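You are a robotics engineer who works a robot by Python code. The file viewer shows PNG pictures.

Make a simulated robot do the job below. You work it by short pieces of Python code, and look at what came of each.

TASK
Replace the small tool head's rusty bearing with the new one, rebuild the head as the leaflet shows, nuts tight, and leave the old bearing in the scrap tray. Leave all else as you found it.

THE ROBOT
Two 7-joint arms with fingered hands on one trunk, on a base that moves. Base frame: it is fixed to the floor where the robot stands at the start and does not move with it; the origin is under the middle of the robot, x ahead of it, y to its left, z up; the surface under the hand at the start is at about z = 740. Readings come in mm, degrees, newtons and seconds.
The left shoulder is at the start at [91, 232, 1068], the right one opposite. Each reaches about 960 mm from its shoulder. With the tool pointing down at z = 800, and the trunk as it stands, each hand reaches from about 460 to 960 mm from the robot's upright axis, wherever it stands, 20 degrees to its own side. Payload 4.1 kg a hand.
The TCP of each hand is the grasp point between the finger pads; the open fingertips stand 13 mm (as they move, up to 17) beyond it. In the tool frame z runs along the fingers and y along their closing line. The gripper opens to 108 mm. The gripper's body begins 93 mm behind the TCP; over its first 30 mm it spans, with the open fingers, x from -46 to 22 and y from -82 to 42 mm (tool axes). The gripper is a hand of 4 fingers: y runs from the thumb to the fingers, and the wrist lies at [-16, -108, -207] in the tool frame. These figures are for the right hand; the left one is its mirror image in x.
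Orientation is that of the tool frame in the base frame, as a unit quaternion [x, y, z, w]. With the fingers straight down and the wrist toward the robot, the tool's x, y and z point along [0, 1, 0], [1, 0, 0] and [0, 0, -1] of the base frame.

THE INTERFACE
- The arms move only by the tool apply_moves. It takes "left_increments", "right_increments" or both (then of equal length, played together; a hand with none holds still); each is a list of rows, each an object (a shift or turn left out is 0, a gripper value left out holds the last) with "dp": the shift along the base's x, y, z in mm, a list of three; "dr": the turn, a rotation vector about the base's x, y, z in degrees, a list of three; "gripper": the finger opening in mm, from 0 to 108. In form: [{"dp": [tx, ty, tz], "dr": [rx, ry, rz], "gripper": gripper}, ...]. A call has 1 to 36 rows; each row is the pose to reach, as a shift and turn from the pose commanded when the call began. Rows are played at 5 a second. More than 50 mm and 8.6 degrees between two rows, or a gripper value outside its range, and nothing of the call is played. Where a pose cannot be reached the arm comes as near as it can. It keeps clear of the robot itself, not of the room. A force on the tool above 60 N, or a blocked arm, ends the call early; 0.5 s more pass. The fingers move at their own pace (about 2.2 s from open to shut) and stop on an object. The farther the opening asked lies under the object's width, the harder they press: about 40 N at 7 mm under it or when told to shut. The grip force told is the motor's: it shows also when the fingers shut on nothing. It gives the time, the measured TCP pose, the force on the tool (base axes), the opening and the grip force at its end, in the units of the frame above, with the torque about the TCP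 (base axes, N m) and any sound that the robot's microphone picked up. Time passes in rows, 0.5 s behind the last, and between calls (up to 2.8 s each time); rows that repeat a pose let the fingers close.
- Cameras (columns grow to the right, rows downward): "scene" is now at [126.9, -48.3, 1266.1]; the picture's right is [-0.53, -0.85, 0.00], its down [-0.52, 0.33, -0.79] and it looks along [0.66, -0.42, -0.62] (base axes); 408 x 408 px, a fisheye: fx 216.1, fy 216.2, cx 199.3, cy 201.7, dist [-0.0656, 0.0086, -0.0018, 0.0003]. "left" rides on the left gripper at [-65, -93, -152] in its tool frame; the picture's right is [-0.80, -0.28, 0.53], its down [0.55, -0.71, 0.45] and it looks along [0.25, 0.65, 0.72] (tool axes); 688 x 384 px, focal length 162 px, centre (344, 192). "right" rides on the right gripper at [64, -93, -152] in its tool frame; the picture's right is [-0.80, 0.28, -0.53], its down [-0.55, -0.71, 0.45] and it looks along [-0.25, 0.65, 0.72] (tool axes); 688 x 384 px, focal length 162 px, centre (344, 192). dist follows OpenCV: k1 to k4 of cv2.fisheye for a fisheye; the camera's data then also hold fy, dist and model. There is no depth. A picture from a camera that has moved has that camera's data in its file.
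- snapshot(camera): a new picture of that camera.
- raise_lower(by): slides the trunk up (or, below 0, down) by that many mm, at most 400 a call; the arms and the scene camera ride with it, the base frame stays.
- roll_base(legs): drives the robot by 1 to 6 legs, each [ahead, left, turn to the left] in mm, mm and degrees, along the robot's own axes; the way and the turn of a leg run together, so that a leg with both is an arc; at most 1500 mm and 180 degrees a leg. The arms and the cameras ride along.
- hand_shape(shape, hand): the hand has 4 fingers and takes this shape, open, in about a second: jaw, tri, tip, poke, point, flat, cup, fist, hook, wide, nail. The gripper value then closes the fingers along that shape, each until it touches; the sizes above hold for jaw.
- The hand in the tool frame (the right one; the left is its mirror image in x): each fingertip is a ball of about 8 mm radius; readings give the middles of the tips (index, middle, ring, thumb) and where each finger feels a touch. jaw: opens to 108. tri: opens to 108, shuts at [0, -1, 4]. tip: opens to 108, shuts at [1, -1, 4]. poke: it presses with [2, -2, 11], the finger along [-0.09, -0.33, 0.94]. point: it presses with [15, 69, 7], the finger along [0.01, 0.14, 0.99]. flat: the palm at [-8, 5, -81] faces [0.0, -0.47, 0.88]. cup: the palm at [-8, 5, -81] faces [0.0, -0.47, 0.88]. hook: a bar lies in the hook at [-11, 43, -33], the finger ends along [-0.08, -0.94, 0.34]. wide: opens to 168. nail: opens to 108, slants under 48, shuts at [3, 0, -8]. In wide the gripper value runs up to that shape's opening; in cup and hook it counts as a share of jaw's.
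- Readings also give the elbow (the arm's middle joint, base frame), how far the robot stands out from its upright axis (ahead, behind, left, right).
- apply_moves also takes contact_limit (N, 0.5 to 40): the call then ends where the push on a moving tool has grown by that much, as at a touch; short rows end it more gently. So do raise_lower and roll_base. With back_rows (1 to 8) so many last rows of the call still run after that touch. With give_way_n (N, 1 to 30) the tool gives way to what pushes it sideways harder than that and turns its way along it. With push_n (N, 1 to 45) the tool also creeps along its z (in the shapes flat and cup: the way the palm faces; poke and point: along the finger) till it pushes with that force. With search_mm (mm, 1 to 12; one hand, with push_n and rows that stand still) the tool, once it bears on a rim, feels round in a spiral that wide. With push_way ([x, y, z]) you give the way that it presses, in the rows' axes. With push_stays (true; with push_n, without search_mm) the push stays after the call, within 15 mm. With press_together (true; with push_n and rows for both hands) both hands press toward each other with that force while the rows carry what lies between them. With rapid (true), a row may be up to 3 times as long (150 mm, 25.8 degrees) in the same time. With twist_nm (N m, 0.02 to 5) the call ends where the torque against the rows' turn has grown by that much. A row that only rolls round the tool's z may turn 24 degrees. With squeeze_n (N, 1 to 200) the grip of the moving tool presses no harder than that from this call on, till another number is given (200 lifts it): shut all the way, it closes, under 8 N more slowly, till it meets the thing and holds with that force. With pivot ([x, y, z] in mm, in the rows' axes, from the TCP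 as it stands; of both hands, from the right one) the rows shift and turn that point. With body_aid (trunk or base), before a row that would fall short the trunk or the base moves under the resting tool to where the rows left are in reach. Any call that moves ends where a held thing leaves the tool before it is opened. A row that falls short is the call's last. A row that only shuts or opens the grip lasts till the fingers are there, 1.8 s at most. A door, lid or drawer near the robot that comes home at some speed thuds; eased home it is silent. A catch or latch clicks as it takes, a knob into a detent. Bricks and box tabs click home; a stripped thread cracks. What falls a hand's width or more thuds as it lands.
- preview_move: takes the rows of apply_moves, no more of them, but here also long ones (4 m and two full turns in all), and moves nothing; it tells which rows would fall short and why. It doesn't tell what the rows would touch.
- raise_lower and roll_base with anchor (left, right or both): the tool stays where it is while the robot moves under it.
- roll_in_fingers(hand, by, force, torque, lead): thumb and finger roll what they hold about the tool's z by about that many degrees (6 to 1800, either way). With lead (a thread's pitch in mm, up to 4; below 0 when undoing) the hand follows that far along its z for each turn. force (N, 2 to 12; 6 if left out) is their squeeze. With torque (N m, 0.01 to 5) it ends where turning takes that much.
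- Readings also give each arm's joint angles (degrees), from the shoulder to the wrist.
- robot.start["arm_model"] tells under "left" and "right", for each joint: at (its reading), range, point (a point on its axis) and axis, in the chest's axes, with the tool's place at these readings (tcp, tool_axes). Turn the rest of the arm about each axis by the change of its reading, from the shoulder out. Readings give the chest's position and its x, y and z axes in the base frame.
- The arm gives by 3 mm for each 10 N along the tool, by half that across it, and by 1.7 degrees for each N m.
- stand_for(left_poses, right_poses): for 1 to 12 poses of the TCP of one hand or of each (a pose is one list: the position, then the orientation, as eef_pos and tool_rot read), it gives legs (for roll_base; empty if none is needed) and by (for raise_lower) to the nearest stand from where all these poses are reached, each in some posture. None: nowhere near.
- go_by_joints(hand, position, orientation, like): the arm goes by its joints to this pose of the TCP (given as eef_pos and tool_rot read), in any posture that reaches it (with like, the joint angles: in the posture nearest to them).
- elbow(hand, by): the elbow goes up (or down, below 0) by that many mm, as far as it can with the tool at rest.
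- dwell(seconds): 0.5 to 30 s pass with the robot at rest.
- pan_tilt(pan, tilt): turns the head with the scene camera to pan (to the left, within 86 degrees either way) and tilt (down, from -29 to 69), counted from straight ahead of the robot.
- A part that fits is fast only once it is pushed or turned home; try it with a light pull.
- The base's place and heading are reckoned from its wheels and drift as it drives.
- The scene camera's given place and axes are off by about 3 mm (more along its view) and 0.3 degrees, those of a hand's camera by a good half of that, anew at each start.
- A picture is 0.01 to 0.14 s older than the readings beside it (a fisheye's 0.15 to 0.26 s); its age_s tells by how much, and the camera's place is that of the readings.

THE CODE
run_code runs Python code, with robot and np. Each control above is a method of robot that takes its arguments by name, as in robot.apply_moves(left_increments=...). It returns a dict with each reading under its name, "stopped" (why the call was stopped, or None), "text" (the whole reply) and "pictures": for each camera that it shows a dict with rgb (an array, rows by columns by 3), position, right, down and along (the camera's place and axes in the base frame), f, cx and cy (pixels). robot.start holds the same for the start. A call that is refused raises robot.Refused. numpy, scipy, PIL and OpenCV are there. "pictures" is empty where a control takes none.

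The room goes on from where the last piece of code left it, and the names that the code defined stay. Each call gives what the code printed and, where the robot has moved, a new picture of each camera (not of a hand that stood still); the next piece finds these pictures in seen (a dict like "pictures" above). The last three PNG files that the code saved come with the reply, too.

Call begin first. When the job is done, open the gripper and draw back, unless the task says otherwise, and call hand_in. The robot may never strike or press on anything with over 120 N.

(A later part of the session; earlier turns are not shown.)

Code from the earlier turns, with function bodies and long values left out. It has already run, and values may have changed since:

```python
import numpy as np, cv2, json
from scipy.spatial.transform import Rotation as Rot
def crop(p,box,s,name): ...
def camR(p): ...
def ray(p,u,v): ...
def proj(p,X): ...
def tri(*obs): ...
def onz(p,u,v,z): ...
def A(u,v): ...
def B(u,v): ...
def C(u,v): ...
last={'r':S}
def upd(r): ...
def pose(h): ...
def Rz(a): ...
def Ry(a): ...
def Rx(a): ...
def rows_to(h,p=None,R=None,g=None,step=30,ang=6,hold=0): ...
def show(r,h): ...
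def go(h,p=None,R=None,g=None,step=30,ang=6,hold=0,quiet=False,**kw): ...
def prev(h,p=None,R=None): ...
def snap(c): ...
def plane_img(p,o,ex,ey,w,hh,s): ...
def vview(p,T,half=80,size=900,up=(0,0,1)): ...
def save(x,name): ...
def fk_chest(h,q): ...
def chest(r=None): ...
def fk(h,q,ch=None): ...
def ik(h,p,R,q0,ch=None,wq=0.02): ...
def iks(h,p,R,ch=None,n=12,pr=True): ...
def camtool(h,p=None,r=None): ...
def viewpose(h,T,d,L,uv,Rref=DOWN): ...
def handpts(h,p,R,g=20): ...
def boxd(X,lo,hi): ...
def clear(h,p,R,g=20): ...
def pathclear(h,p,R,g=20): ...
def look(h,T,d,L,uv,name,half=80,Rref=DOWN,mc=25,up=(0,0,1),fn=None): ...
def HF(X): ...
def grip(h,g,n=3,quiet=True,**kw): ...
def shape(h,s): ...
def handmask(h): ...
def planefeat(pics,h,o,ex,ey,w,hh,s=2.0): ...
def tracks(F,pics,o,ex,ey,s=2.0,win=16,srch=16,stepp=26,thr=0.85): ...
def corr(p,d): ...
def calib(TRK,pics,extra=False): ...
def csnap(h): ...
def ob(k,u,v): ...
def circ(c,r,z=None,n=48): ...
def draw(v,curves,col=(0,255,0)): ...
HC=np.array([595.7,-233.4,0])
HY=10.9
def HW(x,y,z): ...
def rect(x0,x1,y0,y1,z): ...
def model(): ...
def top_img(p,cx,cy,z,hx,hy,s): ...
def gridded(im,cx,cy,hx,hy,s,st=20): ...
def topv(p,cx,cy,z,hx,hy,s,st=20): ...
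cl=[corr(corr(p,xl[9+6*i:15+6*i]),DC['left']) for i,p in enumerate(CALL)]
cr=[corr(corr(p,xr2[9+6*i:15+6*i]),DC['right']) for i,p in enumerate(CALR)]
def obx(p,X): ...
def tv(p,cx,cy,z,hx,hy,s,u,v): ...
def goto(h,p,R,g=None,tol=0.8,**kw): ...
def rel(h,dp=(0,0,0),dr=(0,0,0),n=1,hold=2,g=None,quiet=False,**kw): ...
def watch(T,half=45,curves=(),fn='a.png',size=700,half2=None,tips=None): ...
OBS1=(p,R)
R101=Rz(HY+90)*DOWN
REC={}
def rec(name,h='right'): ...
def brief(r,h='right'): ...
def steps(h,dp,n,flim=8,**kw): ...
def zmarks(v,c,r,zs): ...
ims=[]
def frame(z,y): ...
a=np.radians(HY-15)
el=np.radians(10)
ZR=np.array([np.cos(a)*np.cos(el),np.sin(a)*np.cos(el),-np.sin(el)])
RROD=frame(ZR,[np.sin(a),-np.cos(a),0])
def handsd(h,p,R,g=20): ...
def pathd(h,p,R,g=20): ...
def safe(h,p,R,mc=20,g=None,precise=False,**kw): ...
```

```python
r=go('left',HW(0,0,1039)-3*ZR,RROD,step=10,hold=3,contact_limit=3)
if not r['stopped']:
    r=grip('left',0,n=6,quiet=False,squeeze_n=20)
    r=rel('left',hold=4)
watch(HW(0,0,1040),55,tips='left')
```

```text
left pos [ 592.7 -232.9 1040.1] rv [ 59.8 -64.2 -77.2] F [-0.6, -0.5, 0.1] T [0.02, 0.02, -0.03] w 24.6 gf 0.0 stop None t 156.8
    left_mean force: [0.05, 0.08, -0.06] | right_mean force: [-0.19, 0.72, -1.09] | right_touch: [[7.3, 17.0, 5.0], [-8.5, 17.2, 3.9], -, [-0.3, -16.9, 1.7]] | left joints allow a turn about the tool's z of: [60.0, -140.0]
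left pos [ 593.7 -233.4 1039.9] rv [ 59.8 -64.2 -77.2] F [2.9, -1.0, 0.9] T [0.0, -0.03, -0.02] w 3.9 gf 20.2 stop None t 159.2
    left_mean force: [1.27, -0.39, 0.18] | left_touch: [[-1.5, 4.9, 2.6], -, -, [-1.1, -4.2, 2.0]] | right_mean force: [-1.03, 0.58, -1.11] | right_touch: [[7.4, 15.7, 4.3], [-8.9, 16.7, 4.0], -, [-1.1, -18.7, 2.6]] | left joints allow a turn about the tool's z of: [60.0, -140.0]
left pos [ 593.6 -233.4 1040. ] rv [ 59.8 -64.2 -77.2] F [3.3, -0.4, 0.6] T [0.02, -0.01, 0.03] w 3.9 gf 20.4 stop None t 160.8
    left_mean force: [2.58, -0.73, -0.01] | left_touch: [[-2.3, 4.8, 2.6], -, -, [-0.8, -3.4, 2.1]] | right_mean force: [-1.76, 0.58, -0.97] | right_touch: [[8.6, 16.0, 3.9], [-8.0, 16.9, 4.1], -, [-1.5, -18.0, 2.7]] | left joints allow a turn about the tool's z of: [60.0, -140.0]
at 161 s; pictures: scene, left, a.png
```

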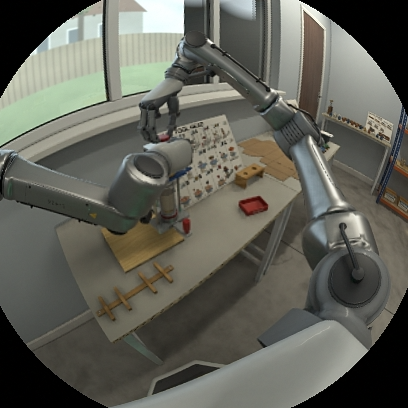

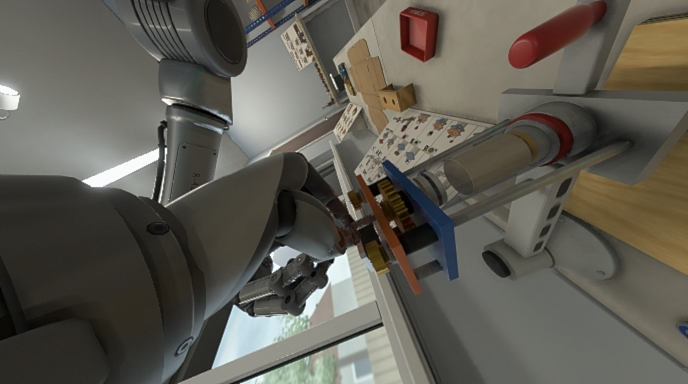

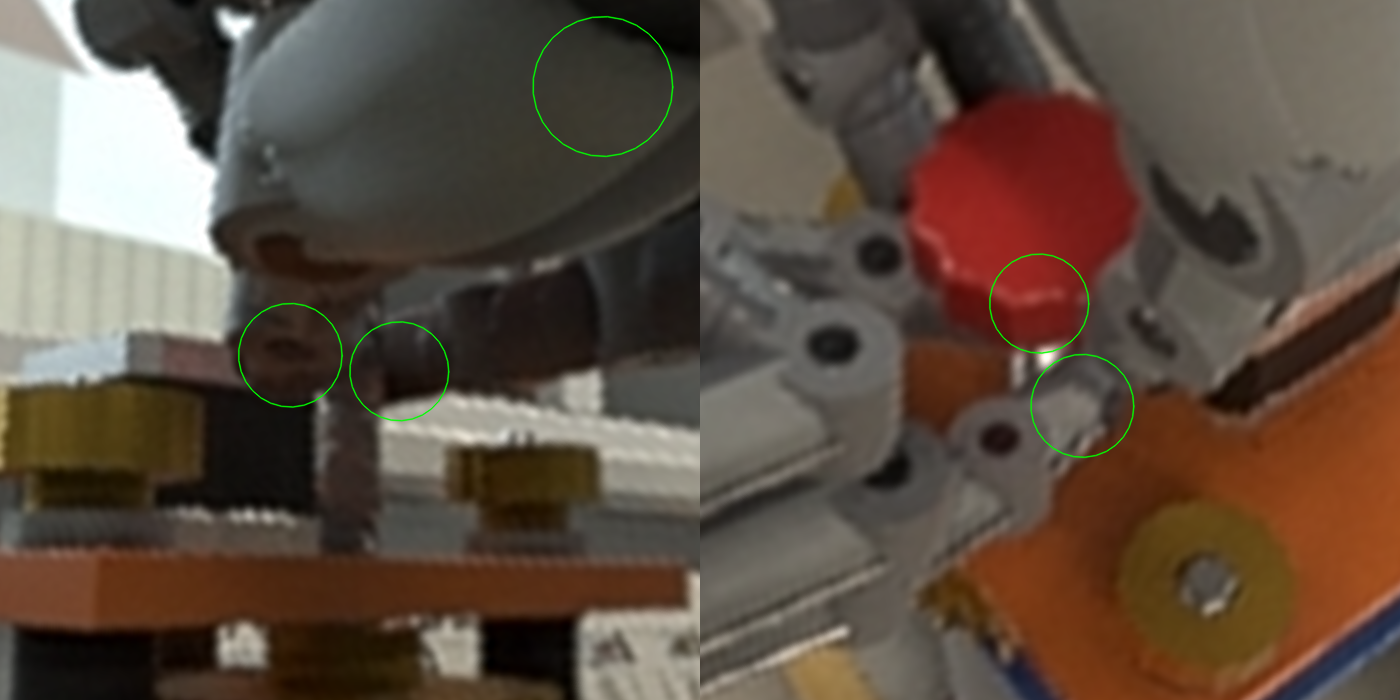

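```python
r=rel('left',(1.0,-0.3,0),hold=4)
for i in range(10):
    r=rel('right',(0,0,1),hold=3,quiet=True); brief(r); print('     L',r['left_mean force'],r['left_gripper_width'])
    if r['stopped'] or abs(r['right_mean force'][2])>10: break
watch(HW(0,0,1050),55)
```

```text
left pos [ 594.1 -233.8 1039.9] rv [ 59.8 -64.2 -77.2] F [0.8, 0.3, -0.1] T [0.01, 0.01, 0.01] w 3.8 gf 20.2 stop None t 162.2
    left_mean force: [1.0, 0.74, 0.3] | left_touch: [[-1.4, 5.5, 2.8], -, -, [-1.1, -3.8, 2.2]] | right_mean force: [-0.73, -0.1, -1.47] | right_touch: [[8.5, 16.6, 4.2], [-8.1, 17.2, 4.3], -, [-0.8, -18.8, 2.2]] | left joints allow a turn about the tool's z of: [60.0, -140.0]
[ 595.3 -233.8 1080.1] F [-0.38, 0.16, -2.1] T [0.01, 0.03, -0.03] w 27.1 gf 10.0  
     L [0.26, 1.04, 0.69] 3.8
[ 593.6 -234.2 1081. ] F [0.21, 0.11, -3.75] T [-0.02, 0.01, -0.05] w 26.8 gf 15.5  
     L [-0.09, 0.84, 2.44] 3.8
[ 594.5 -234.2 1081.8] F [-0.38, 0.06, -4.83] T [0.0, 0.0, -0.02] w 26.7 gf 15.2  
     L [0.49, 0.62, 3.72] 3.8
[ 593.8 -234.7 1082.6] F [-0.15, 0.05, -6.98] T [0.03, 0.0, -0.04] w 26.5 gf 14.5  
     L [-0.14, 0.62, 5.41] 3.5
[ 593.8 -234.7 1082.6] F [0.13, -0.04, -6.34] T [0.02, 0.02, -0.05] w 26.5 gf 14.8  
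     L [0.06, 0.55, 5.62] 3.5
[ 593.8 -234.2 1086.5] F [0.35, -0.24, -0.36] T [0.01, -0.02, 0.0] w 27.5 gf 10.4  
     L [0.28, 0.23, -0.19] 3.5
[ 593.6 -235.  1087.5] F [0.08, -0.11, -0.08] T [0.0, -0.03, 0.04] w 27.9 gf 10.4  
     L [0.24, 0.16, 0.03] 3.4
[ 593.6 -234.1 1087.1] F [-0.48, -0.59, -0.18] T [-0.01, -0.02, 0.01] w 27.8 gf 10.6  
     L [0.49, 0.2, -0.01] 3.4
[ 594.1 -234.7 1089. ] F [0.05, 0.01, -0.17] T [0.05, 0.02, 0.03] w 27.2 gf 10.3  
     L [-0.11, -0.25, -0.16] 3.4
[ 594.9 -234.4 1090.4] F [0.17, -0.17, 0.02] T [0.02, 0.02, -0.01] w 27.6 gf 10.4  
     L [0.17, 0.11, 0.09] 3.4
at 175 s; pictures: scene, right, a.png
```

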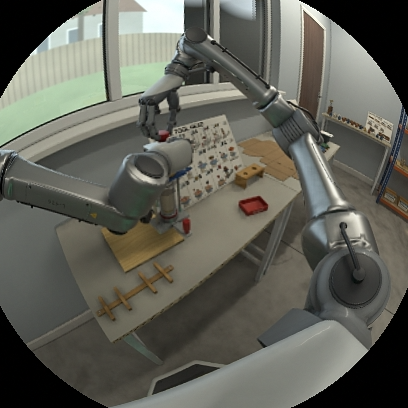

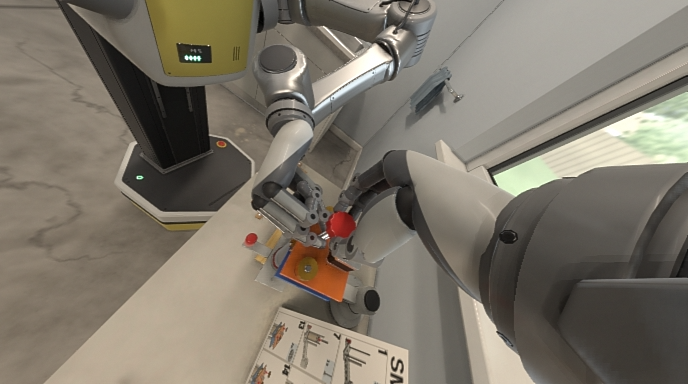

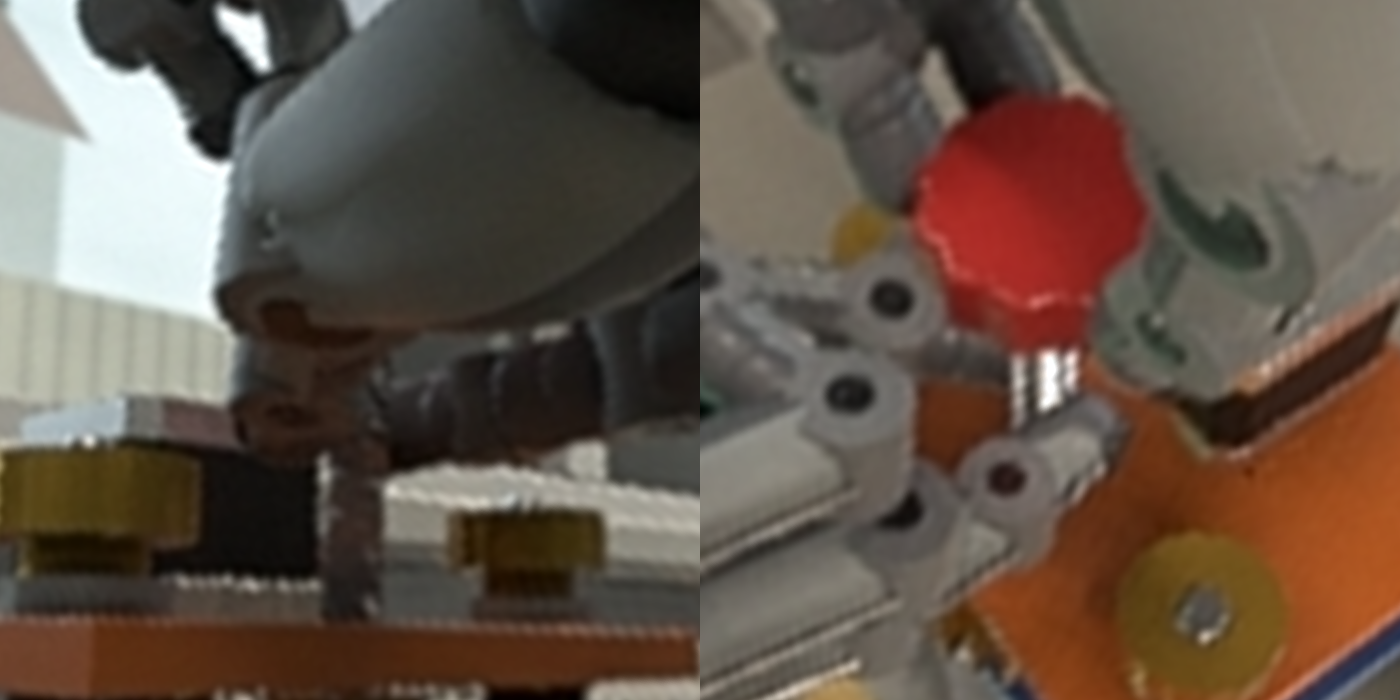

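```python
r=rel('right',(0,0,14),n=5,contact_limit=4)
rec('knob_free')
r=rel('right',(0,0,30),n=3)
r=rel('left',(0,0,-16),n=16,contact_limit=2.5)
watch(HW(0,0,1040),55)
```

```text
right pos [ 595.6 -234.2 1103.6] rv [  0.2   0.  100.8] F [-0.3, 0.0, -0.5] T [0.01, 0.01, -0.01] w 27.6 gf 10.3 stop None t 177.3
    left_mean force: [-0.13, 0.05, -0.12] | left_touch: [[-2.0, 5.7, 2.7], -, -, [-1.0, -4.3, 2.2]] | right_mean force: [0.0, 0.12, -0.49] | right_touch: [[8.2, 14.5, 3.7], [-8.5, 15.7, 3.5], -, [-0.8, -19.1, 1.9]] | right joints allow a turn about the tool's z of: [250.0, -40.0]
right pos [ 594.2 -234.3 1134.4] rv [  0.2   0.  100.8] F [0.4, -0.1, 0.6] T [0.02, 0.03, 0.03] w 27.9 gf 10.5 stop None t 178.8
    left_mean force: [0.25, -0.08, 0.08] | left_touch: [[-0.9, 3.8, 2.0], -, -, [-1.6, -5.7, 1.7]] | right_mean force: [-0.02, -0.17, -0.14] | right_touch: [[7.9, 15.2, 3.8], [-7.8, 15.5, 4.1], -, [-0.6, -19.4, 1.6]] | right joints allow a turn about the tool's z of: [240.0, -30.0]
left pos [ 594.9 -234.3 1024. ] rv [ 59.7 -64.2 -77.1] F [1.0, -0.1, -0.6] T [-0.04, 0.03, 0.01] w 4.2 gf 20.2 stop None t 182.9
    left_mean force: [0.54, 0.44, -0.21] | left_touch: [[-1.4, 4.0, 2.3], -, -, [-0.5, -4.2, 1.4]] | right_mean force: [0.01, 0.48, -0.28] | right_touch: [[8.8, 14.6, 4.5], [-8.7, 16.8, 4.3], -, [-1.0, -18.3, 3.3]] | left joints allow a turn about the tool's z of: [50.0, -140.0]
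at 183 s; pictures: scene, right, left, a.png
```

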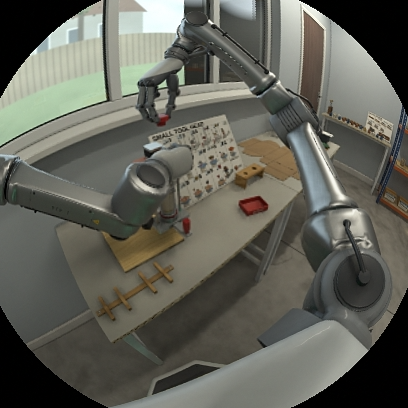

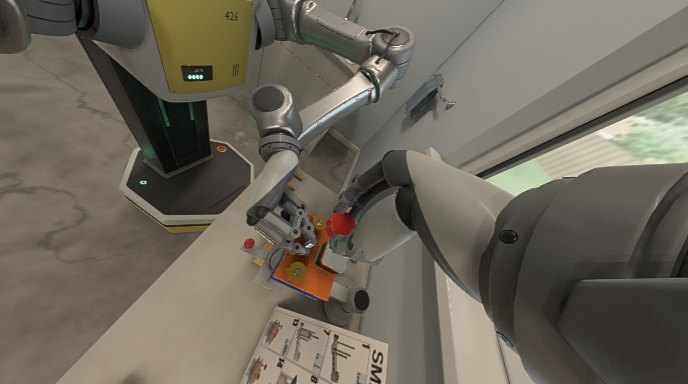

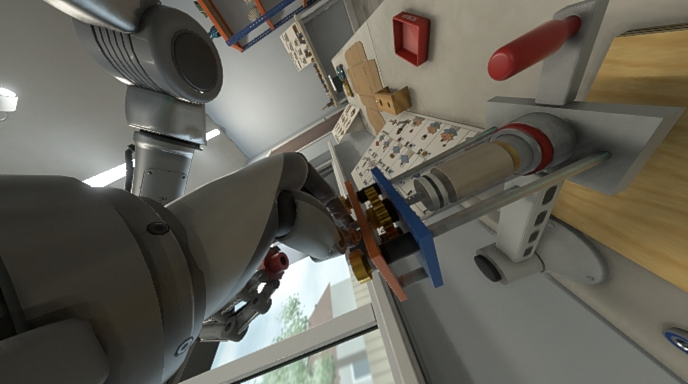

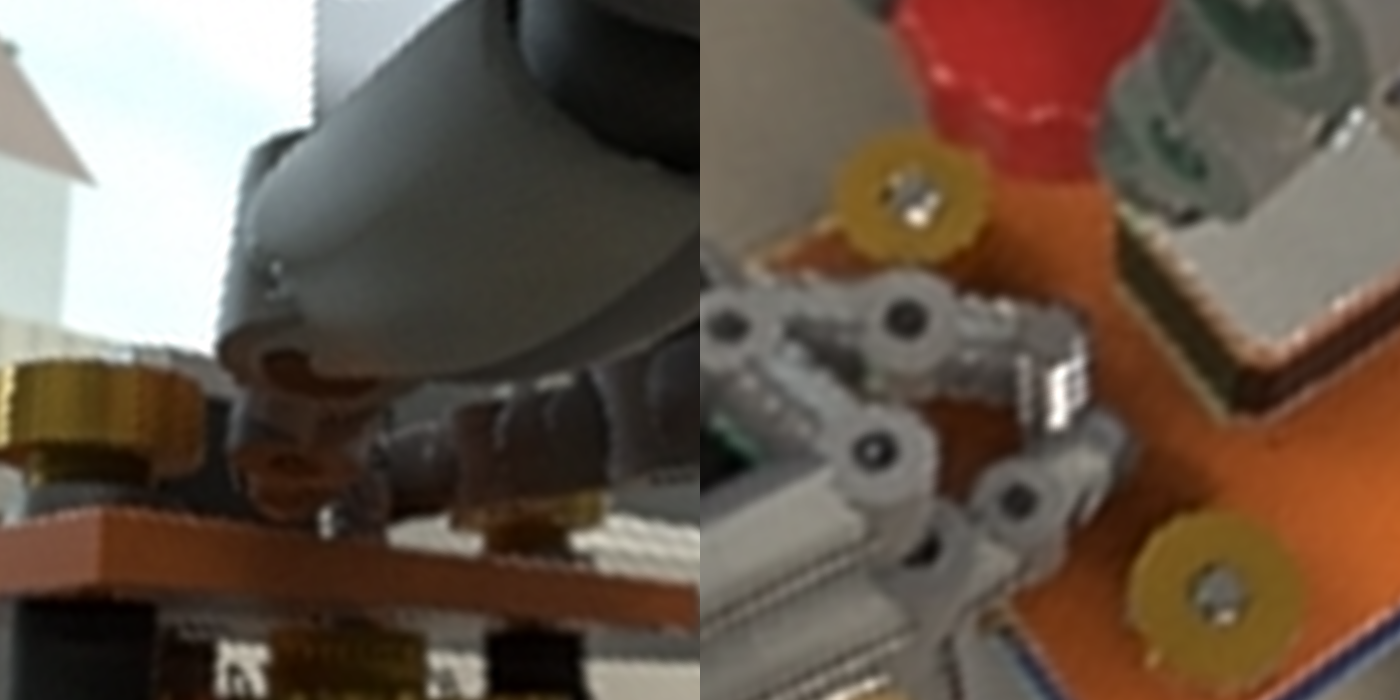

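```python
r=rel('left',(0,0,-6),n=6,contact_limit=2.0)
r=grip('left',15,n=4,quiet=False)
r=rel('left',np.array([0,0,8])-20*ZR,n=4,contact_limit=3)
r=rel('left',np.array([0,0,15])-90*ZR,n=4)
watch(HW(0,0,1060),80)
```

```text
left pos [ 593.4 -234.3 1017.5] rv [ 59.7 -64.2 -77.1] F [1.3, -0.1, 1.7] T [-0.01, -0.02, -0.01] w 4.2 gf 19.9 stop None t 185.1
    left_mean force: [0.53, -0.02, 1.25] | left_touch: [[-2.5, 4.3, 2.8], -, -, [-0.4, -4.9, 1.6]] | right_mean force: [0.25, -0.08, 0.08] | right_touch: [[8.5, 15.2, 4.3], [-8.9, 17.2, 4.0], -, [-0.6, -18.6, 2.2]] | left joints allow a turn about the tool's z of: [50.0, -140.0]
left pos [ 592.3 -235.2 1019.2] rv [ 59.7 -64.2 -77.1] F [-0.4, -3.6, 0.1] T [-0.01, -0.01, 0.03] w 15.3 gf 0.1 stop None t 187.2
    left_mean force: [0.16, -1.55, -0.08] | left_touch: [-, -, -, [-0.2, -33.7, -14.6]] | right_mean force: [0.09, -0.06, -0.14] | right_touch: [[8.2, 15.0, 4.3], [-7.3, 16.5, 5.8], -, [-1.1, -18.1, 3.4]] | left joints allow a turn about the tool's z of: [50.0, -140.0]
left pos [ 574.9 -232.4 1029.1] rv [ 59.9 -64.1 -77.2] F [1.0, 0.0, 0.7] T [0.02, 0.04, -0.01] w 15.4 gf 0.0 stop None t 189.1
    left_mean force: [0.13, 0.27, -0.07] | right_mean force: [-0.31, -0.03, -0.11] | right_touch: [[7.9, 14.5, 4.0], [-8.4, 16.8, 4.2], -, [-0.5, -17.5, 2.4]] | left joints allow a turn about the tool's z of: [60.0, -130.0]
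left pos [ 485.2 -224.9 1059.8] rv [ 59.7 -64.2 -76.9] F [-0.4, 0.1, 0.8] T [0.02, 0.0, 0.01] w 15.4 gf 0.0 stop None t 190.8
    left_mean force: [-0.39, 0.28, 0.31] | right_mean force: [0.0, 0.34, -0.48] | right_touch: [[8.8, 14.4, 4.7], [-9.1, 16.9, 5.8], -, [-1.0, -17.5, 2.8]] | left joints allow a turn about the tool's z of: [90.0, -120.0]
at 191 s; pictures: scene, left, a.png
```

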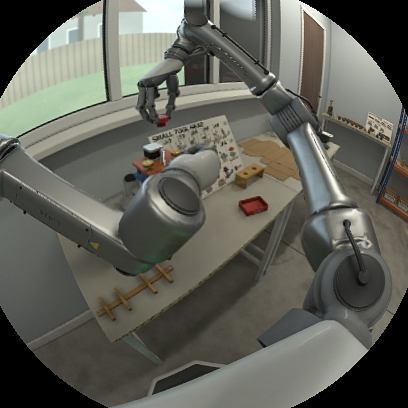

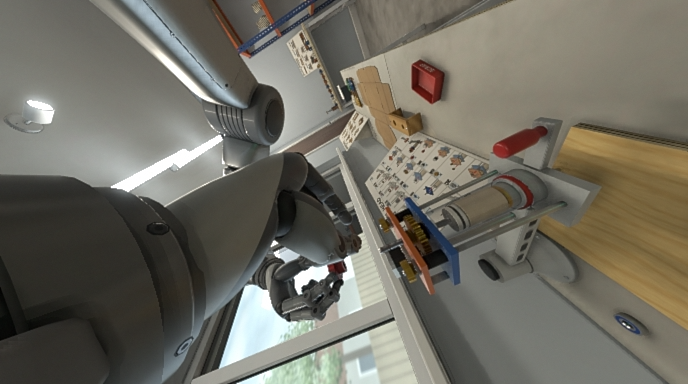

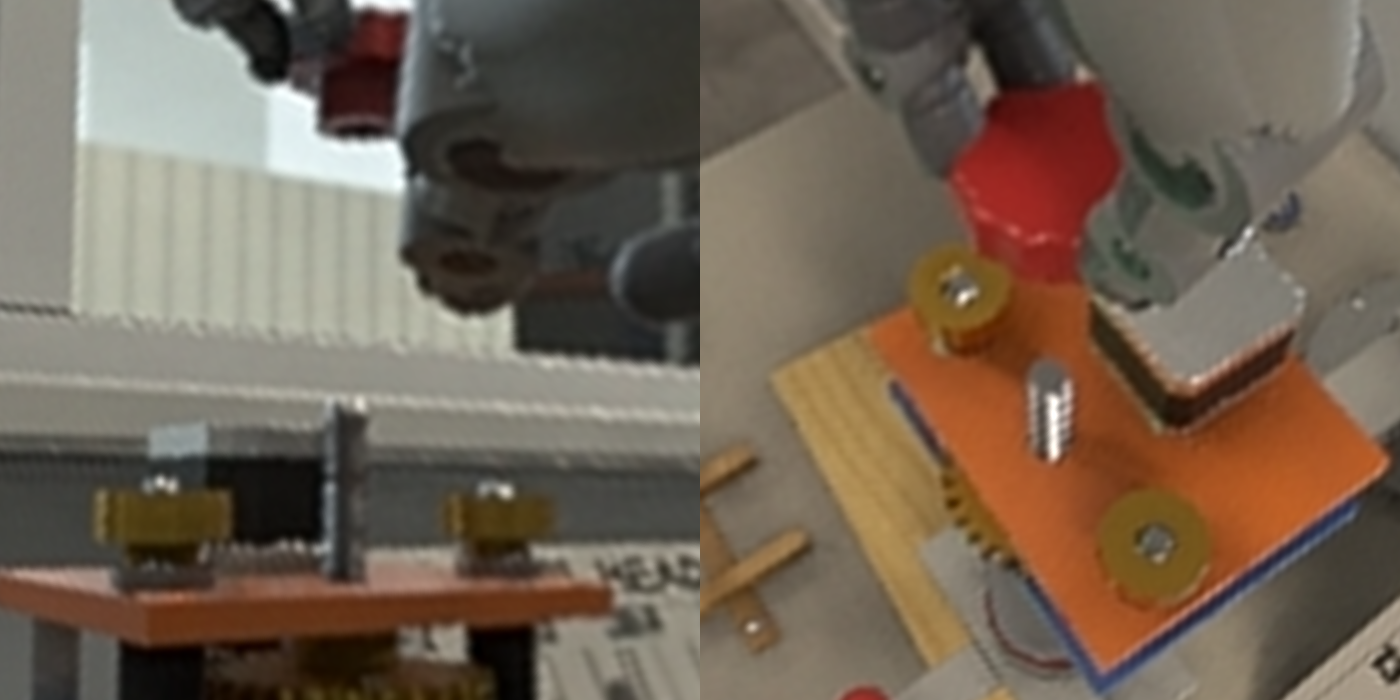

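```python
safe('left',[540,-60,1040],RROD)
safe('left',[620,-40,980],OBS1[1])
safe('left',OBS1[0]+[-3,3,0],OBS1[1],mc=15)
SP={'knob':np.array([490,-385.])}
go('right',[520,-390,1100],R101)
safe('right',[*SP['knob'],900],R101)
safe('right',[*SP['knob'],800],R101,precise=True)
r=rel('right',(0,0,-25),n=3,contact_limit=3)
r=rel('right',(0,0,-18),n=18,contact_limit=2)
print(r['right_joint angles'])
```

```text
left pos [ 539.4  -60.4 1040.5] rv [ 60.2 -64.8 -77. ] F [-0.2, 0.3, -0.1] T [0.0, 0.01, -0.01] w 15.4 gf 0.1 stop None t 192.7
    right_touch: [[8.8, 14.8, 5.4], [-9.2, 17.1, 4.2], -, [-0.9, -17.9, 2.8]] | left joints allow a turn about the tool's z of: [110.0, -160.0]
left pos [621.8 -40.7 979.4] rv [-40.3 -17.   -4.2] F [-0.1, 0.1, -0.4] T [0.01, 0.02, 0.02] w 15.4 gf 0.0 stop None t 197.8
    right_touch: [[8.5, 14.2, 4.8], [-6.5, 17.6, 6.4], -, [-1.0, -17.7, 3.5]] | left joints allow a turn about the tool's z of: [360.0, -80.0]
left pos [ 665.8 -125.1  949.8] rv [-40.3 -17.2  -4.6] F [-0.2, 0.9, -0.2] T [-0.01, -0.05, -0.05] w 15.4 gf 0.2 stop None t 199.3
    right_touch: [[9.4, 14.9, 5.0], [-7.5, 17.1, 5.6], -, [-1.6, -18.4, 2.7]] | left joints allow a turn about the tool's z of: [360.0, -90.0]
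right pos [ 519.6 -392.5 1100.4] rv [ -0.1   0.1 101.3] F [0.3, 0.1, -0.1] T [-0.04, 0.0, -0.05] w 21.8 gf 10.5 stop None t 201.0
    right_touch: [[8.8, 15.1, 4.1], [-8.3, 17.1, 5.8], -, [-1.4, -18.4, 2.8]] | right joints allow a turn about the tool's z of: [250.0, -20.0]
right pos [ 488.9 -383.   901. ] rv [  0.    0.4 100.8] F [0.2, 0.6, 0.1] T [0.0, -0.02, 0.02] w 21.9 gf 10.5 stop None t 203.1
    right_touch: [[9.2, 15.4, 4.5], [-7.2, 16.8, 4.6], -, [-1.1, -18.3, 3.4]] | right joints allow a turn about the tool's z of: [100.0, -130.0]
right pos [ 488.9 -385.7  801.2] rv [ -0.4   0.4 101.4] F [0.8, 0.0, -0.3] T [-0.01, 0.0, 0.02] w 21.5 gf 10.7 stop None t 207.2
    left_mean force: [-0.08, -0.05, -0.33] | right_mean force: [-0.3, -0.05, -0.33] | right_touch: [[9.3, 13.6, 3.9], [-8.1, 15.8, 5.6], -, [-0.6, -17.9, 3.4]] | right joints allow a turn about the tool's z of: [200.0, -140.0]
right pos [ 488.8 -386.   776.8] rv [ -0.4   0.4 101.4] F [-0.1, 0.1, -1.1] T [0.01, -0.02, 0.0] w 22.0 gf 10.4 stop None t 209.1
    left_mean force: [-0.04, -0.27, 0.25] | right_mean force: [0.1, 0.04, -0.25] | right_touch: [[8.6, 14.2, 3.4], [-8.3, 16.4, 5.5], -, [-0.4, -18.1, 2.8]] | right joints allow a turn about the tool's z of: [200.0, -140.0]
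right pos [ 489.4 -387.1  763.1] rv [ -0.4   0.4 101.4] F [-0.4, -0.2, 0.2] T [-0.01, 0.02, 0.01] w 22.5 gf 12.4 stop stopped in row 15 (right hand): the force on the tool changed by as much as was asked; the commanded pose now lies on the row's line, as far along as the tool got t 212.6
    right_touch: [[8.9, 13.3, 3.8], [-8.1, 16.7, 4.5], -, [-0.5, -18.3, 2.8]] | right joints allow a turn about the tool's z of: [200.0, -140.0] | stopped in row 15 (right hand): the force on the tool changed by as much as was asked; the commanded pose now lies on the row's line, as far along as the tool got
[33.6, 82.2, -34.3, 110.7, 119.9, -75.7, -71.7]
at 213 s; pictures: scene, right, left
```

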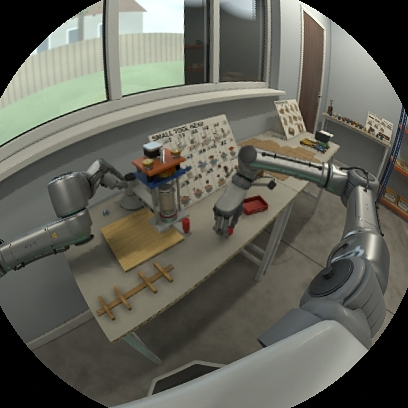

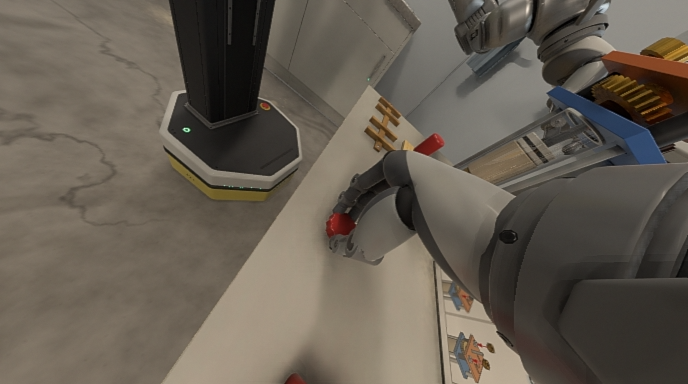

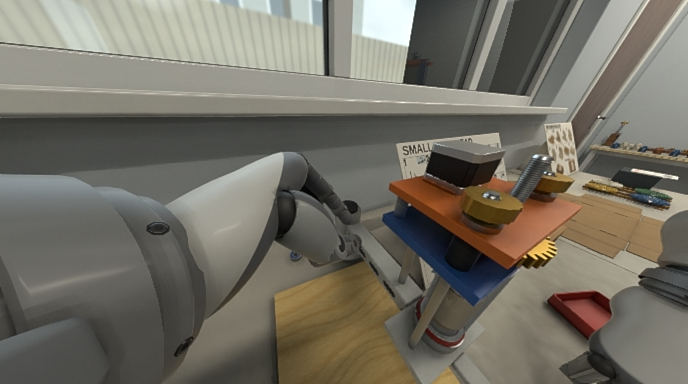

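```python
def mf(h,n=5):
    r=rel(h,hold=n,quiet=True); return np.array(r[h+'_mean force'])
def settle(h,f=0.7,maxd=4,st=0.5):
    for i in range(int(maxd/st)+1):
        F=mf(h,4); print('  settle',pose(h)[0],F)
        if F[2]>f: return True
        rel(h,(0,0,-st),hold=0,quiet=True)
    return False
if settle('right'):
    rec('knob_table')
    r=grip('right',50,n=5,quiet=False)
    r=rel('right',(0,0,50),n=4)
    p=csnap('right'); save(np.hstack([vview(REC['knob_table']['own'],[*SP['knob'],755],45,600)['rgb'],topv(p,*SP['knob'],764.4,40,40,7.5,10)]),'a.png')
```

```text
settle [ 489.4 -387.1  763.1] [-0.   0.3  0.7]
  settle [ 489.4 -387.2  763.2] [0.1 0.1 0.9]
right pos [ 489.4 -387.2  762.9] rv [ -0.4   0.4 101.4] F [0.7, -0.4, 0.5] T [-0.02, 0.01, 0.01] w 49.4 gf 0.1 stop None t 218.6
    left_mean force: [-0.02, -0.07, -0.09] | right_mean force: [0.11, 0.14, 0.15] | right joints allow a turn about the tool's z of: [200.0, -140.0]
right pos [ 489.5 -385.3  812.4] rv [ -0.5   0.3 101.4] F [0.5, -0.8, 0.2] T [-0.05, 0.01, 0.01] w 49.4 gf 0.1 stop None t 219.9
    left_mean force: [0.0, 0.27, 0.07] | right_mean force: [0.0, 0.22, 0.26] | right joints allow a turn about the tool's z of: [110.0, -140.0]
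at 220 s; pictures: scene, right, a.png
```

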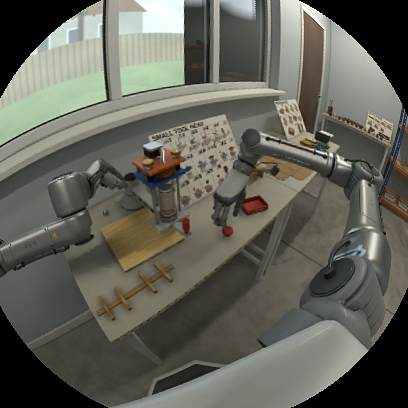

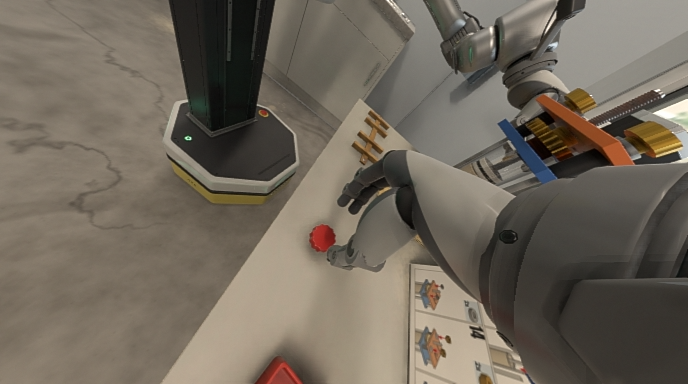

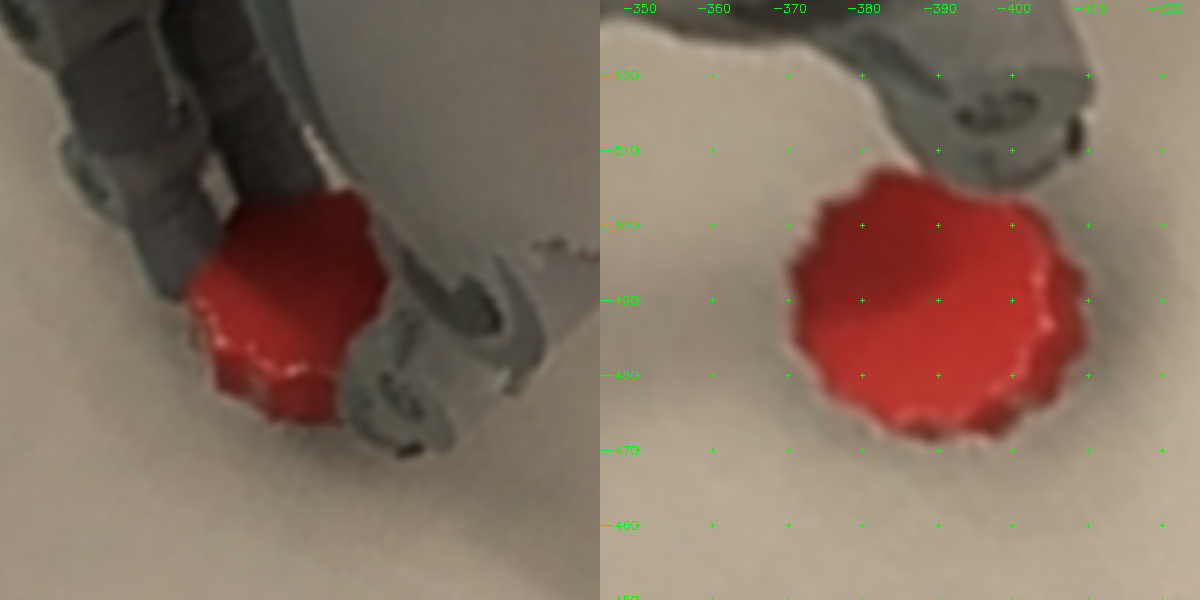

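```python
safe('right',[500,-400,1100],R101,g=60)
safe('right',HW(44,0,1100),R101,precise=True,mc=15)
r=go('right',HW(44,0,1034),R101,step=10,hold=3,contact_limit=4)
watch(HW(45,0,1030),55,tips='right',curves=[rect(24,66,-21,21,1043.6)])
```

```text
right pos [ 500.4 -402.2 1100.6] rv [  0.1   0.1 100.8] F [-1.1, -0.1, -0.3] T [-0.01, -0.03, -0.01] w 57.8 gf 0.0 stop None t 222.6
    right joints allow a turn about the tool's z of: [240.0, -20.0]
right pos [ 638.3 -224.9 1101. ] rv [  0.1   0.1 100.8] F [-0.1, 0.3, -0.2] T [-0.02, 0.0, 0.02] w 57.9 gf 0.1 stop None t 226.3
    left_mean force: [-0.02, 0.03, -0.03] | right_mean force: [-0.03, -0.48, -0.06] | right joints allow a turn about the tool's z of: [240.0, -30.0]
right pos [ 640.1 -225.7 1031.3] rv [ -0.2  -0.2 101.1] F [-0.8, 0.3, 0.5] T [0.02, 0.01, 0.03] w 57.9 gf 0.1 stop None t 229.7
    left_mean force: [-0.31, 0.25, -0.23] | right_mean force: [0.11, 0.31, -0.11] | right joints allow a turn about the tool's z of: [250.0, -100.0]
at 230 s; pictures: scene, right, a.png
```

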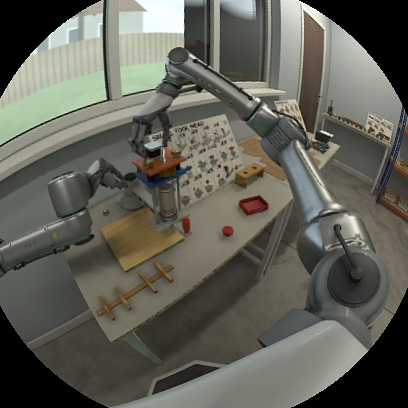

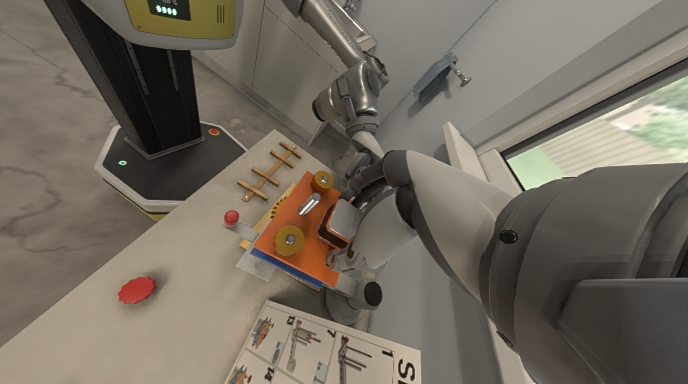

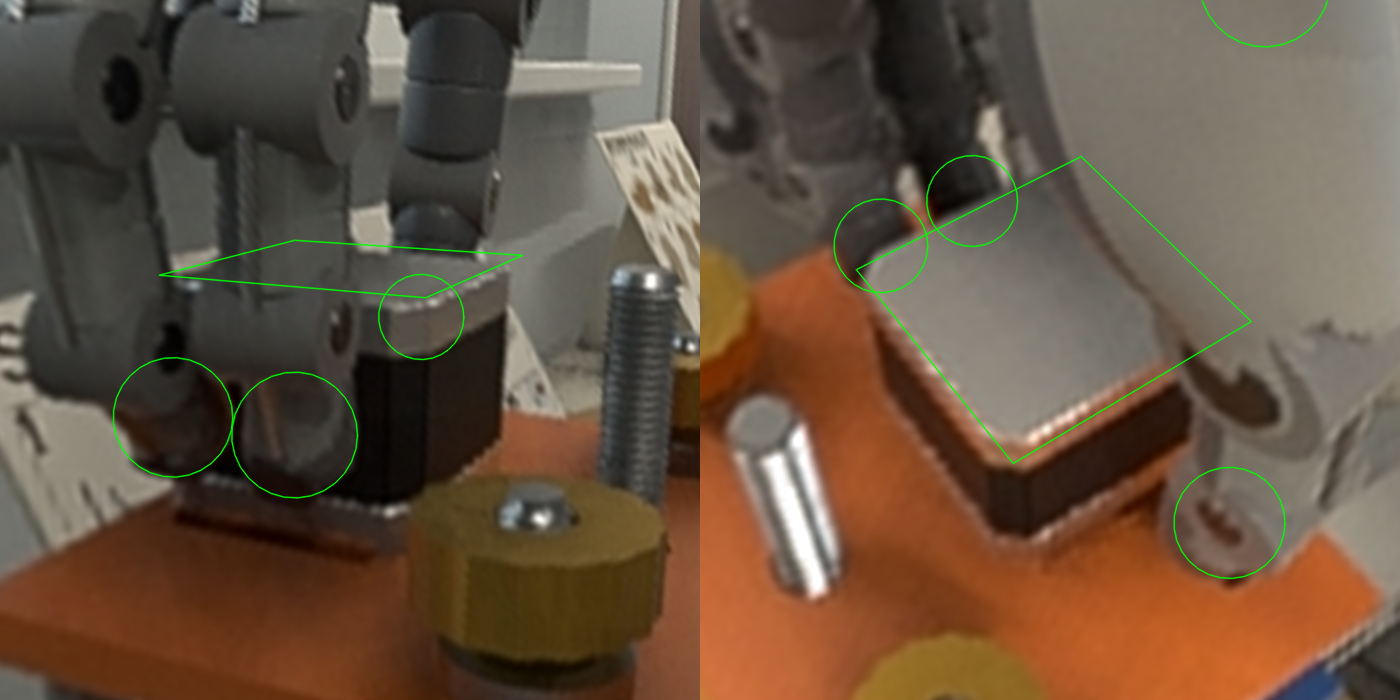

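```python
def nullxy(h,tol=0.6,k=0.2,n=4,maxs=1.0):
    for i in range(n):
        F=mf(h,5); print('  null',pose(h)[0],F)
        if np.hypot(F[0],F[1])<tol: break
        d=np.array([F[0],F[1],0])*k; d*=min(1,maxs/np.linalg.norm(d)); rel(h,d,hold=1,quiet=True)
r=grip('right',0,n=6,quiet=False,squeeze_n=20)
nullxy('right')
rec('motor_seat')
r=steps('right',(0,0,1),8,flim=12)
watch(HW(45,0,1020),55)
```

```text
right pos [ 640.1 -225.4 1031. ] rv [ -0.2  -0.2 101.1] F [0.5, 1.6, -0.3] T [-0.01, -0.02, 0.0] w 37.3 gf 20.0 stop None t 232.6
    left_mean force: [-0.11, 0.04, 0.03] | right_mean force: [0.04, 0.69, 0.09] | right_touch: [[10.5, 22.0, 4.1], [-9.4, 21.8, 3.4], -, [-2.0, -21.1, 1.4]] | right joints allow a turn about the tool's z of: [250.0, -100.0]
  null [ 640.1 -225.5 1031. ] [-0.1  0.9  0. ]
  null [ 640.1 -225.6 1031. ] [0.  0.5 0.1]
[ 638.9 -225.1 1032.8] F [-0.26, 0.59, -1.48] T [0.0, 0.02, 0.01] w 33.4 gf 20.1  
[ 640.2 -225.1 1033.6] F [-0.03, 2.79, -2.31] T [0.09, 0.01, -0.04] w 33.5 gf 20.0  
[ 639.8 -225.5 1035.2] F [-0.63, 2.75, -2.94] T [0.05, -0.03, -0.02] w 33.5 gf 20.2  
[ 640.1 -225.8 1036.2] F [0.32, 1.28, -2.79] T [0.06, 0.03, 0.04] w 33.4 gf 20.0  
[ 638.9 -225.  1036.5] F [0.48, 0.02, -2.81] T [0.0, -0.01, -0.01] w 33.4 gf 20.0  
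[ 640.  -224.3 1038.1] F [-0.02, 0.05, -2.68] T [0.01, 0.03, 0.0] w 33.4 gf 20.2  
[ 639.5 -225.5 1038.7] F [-0.07, -0.15, -2.62] T [-0.01, 0.01, 0.01] w 33.3 gf 19.9  
[ 639.5 -225.4 1038.7] F [-0.08, -0.04, -2.73] T [0.01, -0.01, 0.02] w 33.5 gf 19.7
at 247 s; pictures: scene, right, a.png
```

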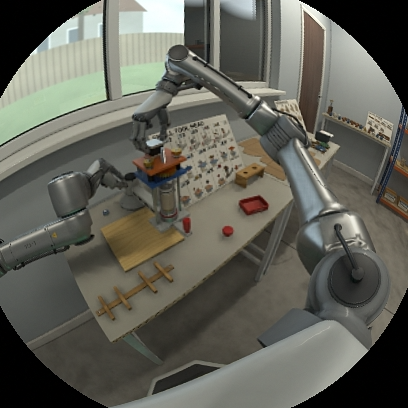

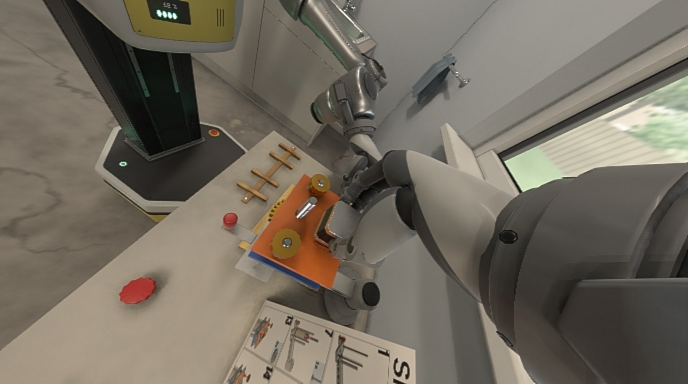

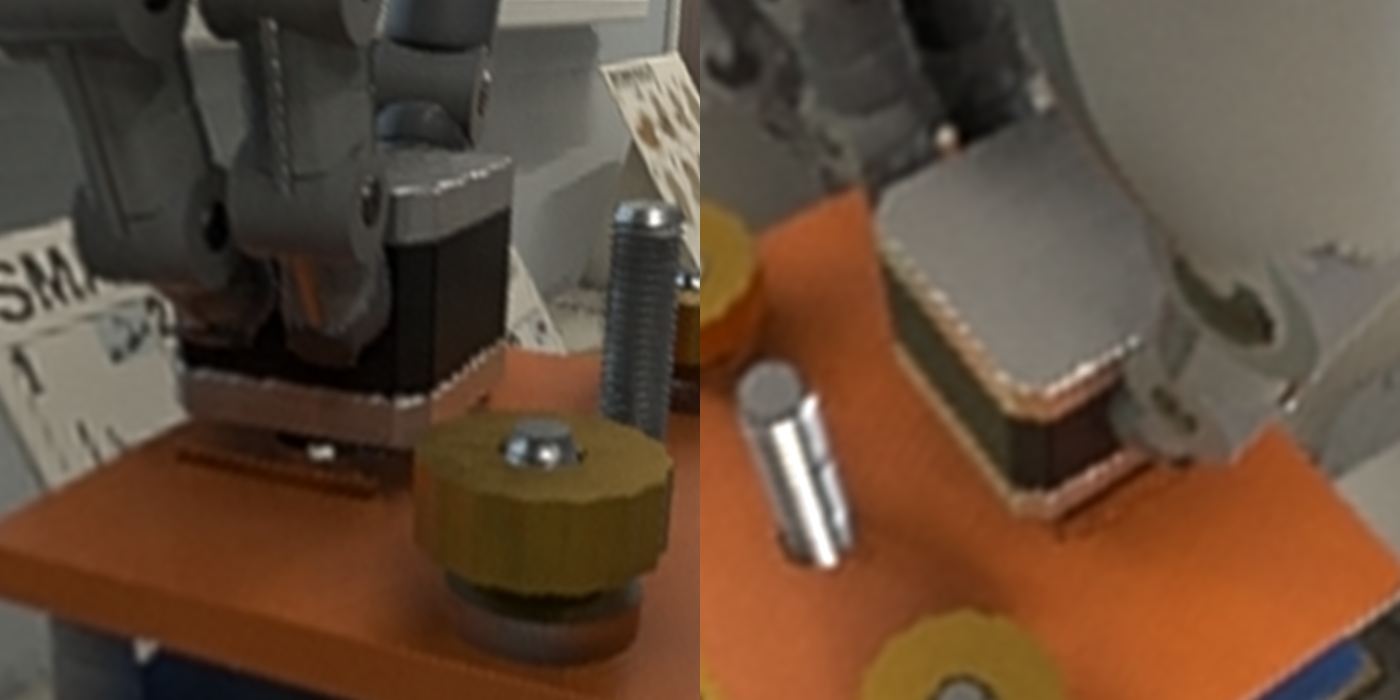

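```python
r=steps('right',(0,0,4),5,flim=6)
rec('motor_mid')
r=rel('right',(0,0,15),n=4)
rec('motor_free')
watch(HW(45,0,1035),55)
print(r['right_fingertips'])
```

```text
[ 640.4 -227.3 1044.1] F [-0.15, 0.1, -2.5] T [-0.05, 0.01, 0.01] w 32.8 gf 19.8  
[ 639.  -225.9 1047.2] F [0.08, -0.14, -2.61] T [-0.02, 0.02, 0.0] w 32.8 gf 19.6  
[ 638.8 -225.2 1052.7] F [-0.23, 0.17, -2.33] T [0.01, -0.01, 0.0] w 32.8 gf 20.1  
[ 639.5 -225.9 1056.6] F [0.12, 0.22, -2.34] T [-0.02, 0.03, -0.01] w 32.8 gf 20.0  
[ 638.4 -226.  1060.8] F [-0.13, 0.08, -2.46] T [0.02, 0.03, -0.01] w 32.8 gf 19.9  
right pos [ 639.7 -227.  1075.6] rv [ -0.1  -0.1 101.1] F [-0.1, 0.2, -2.2] T [0.01, -0.02, -0.01] w 32.8 gf 20.3 stop None t 255.5
    left_mean force: [0.15, 0.14, 0.18] | right_mean force: [0.13, -0.1, -2.71] | right_touch: [[10.3, 20.5, 4.0], [-9.2, 21.7, 3.9], -, [-0.6, -21.1, 2.7]] | right joints allow a turn about the tool's z of: [250.0, -40.0]
[[9.4, 24.4, 3.6], [-8.8, 24.7, 4.4], [-27.4, -4.3, -70.8], [-2.2, -23.8, 3.0]]
at 256 s; pictures: scene, right, a.png
```

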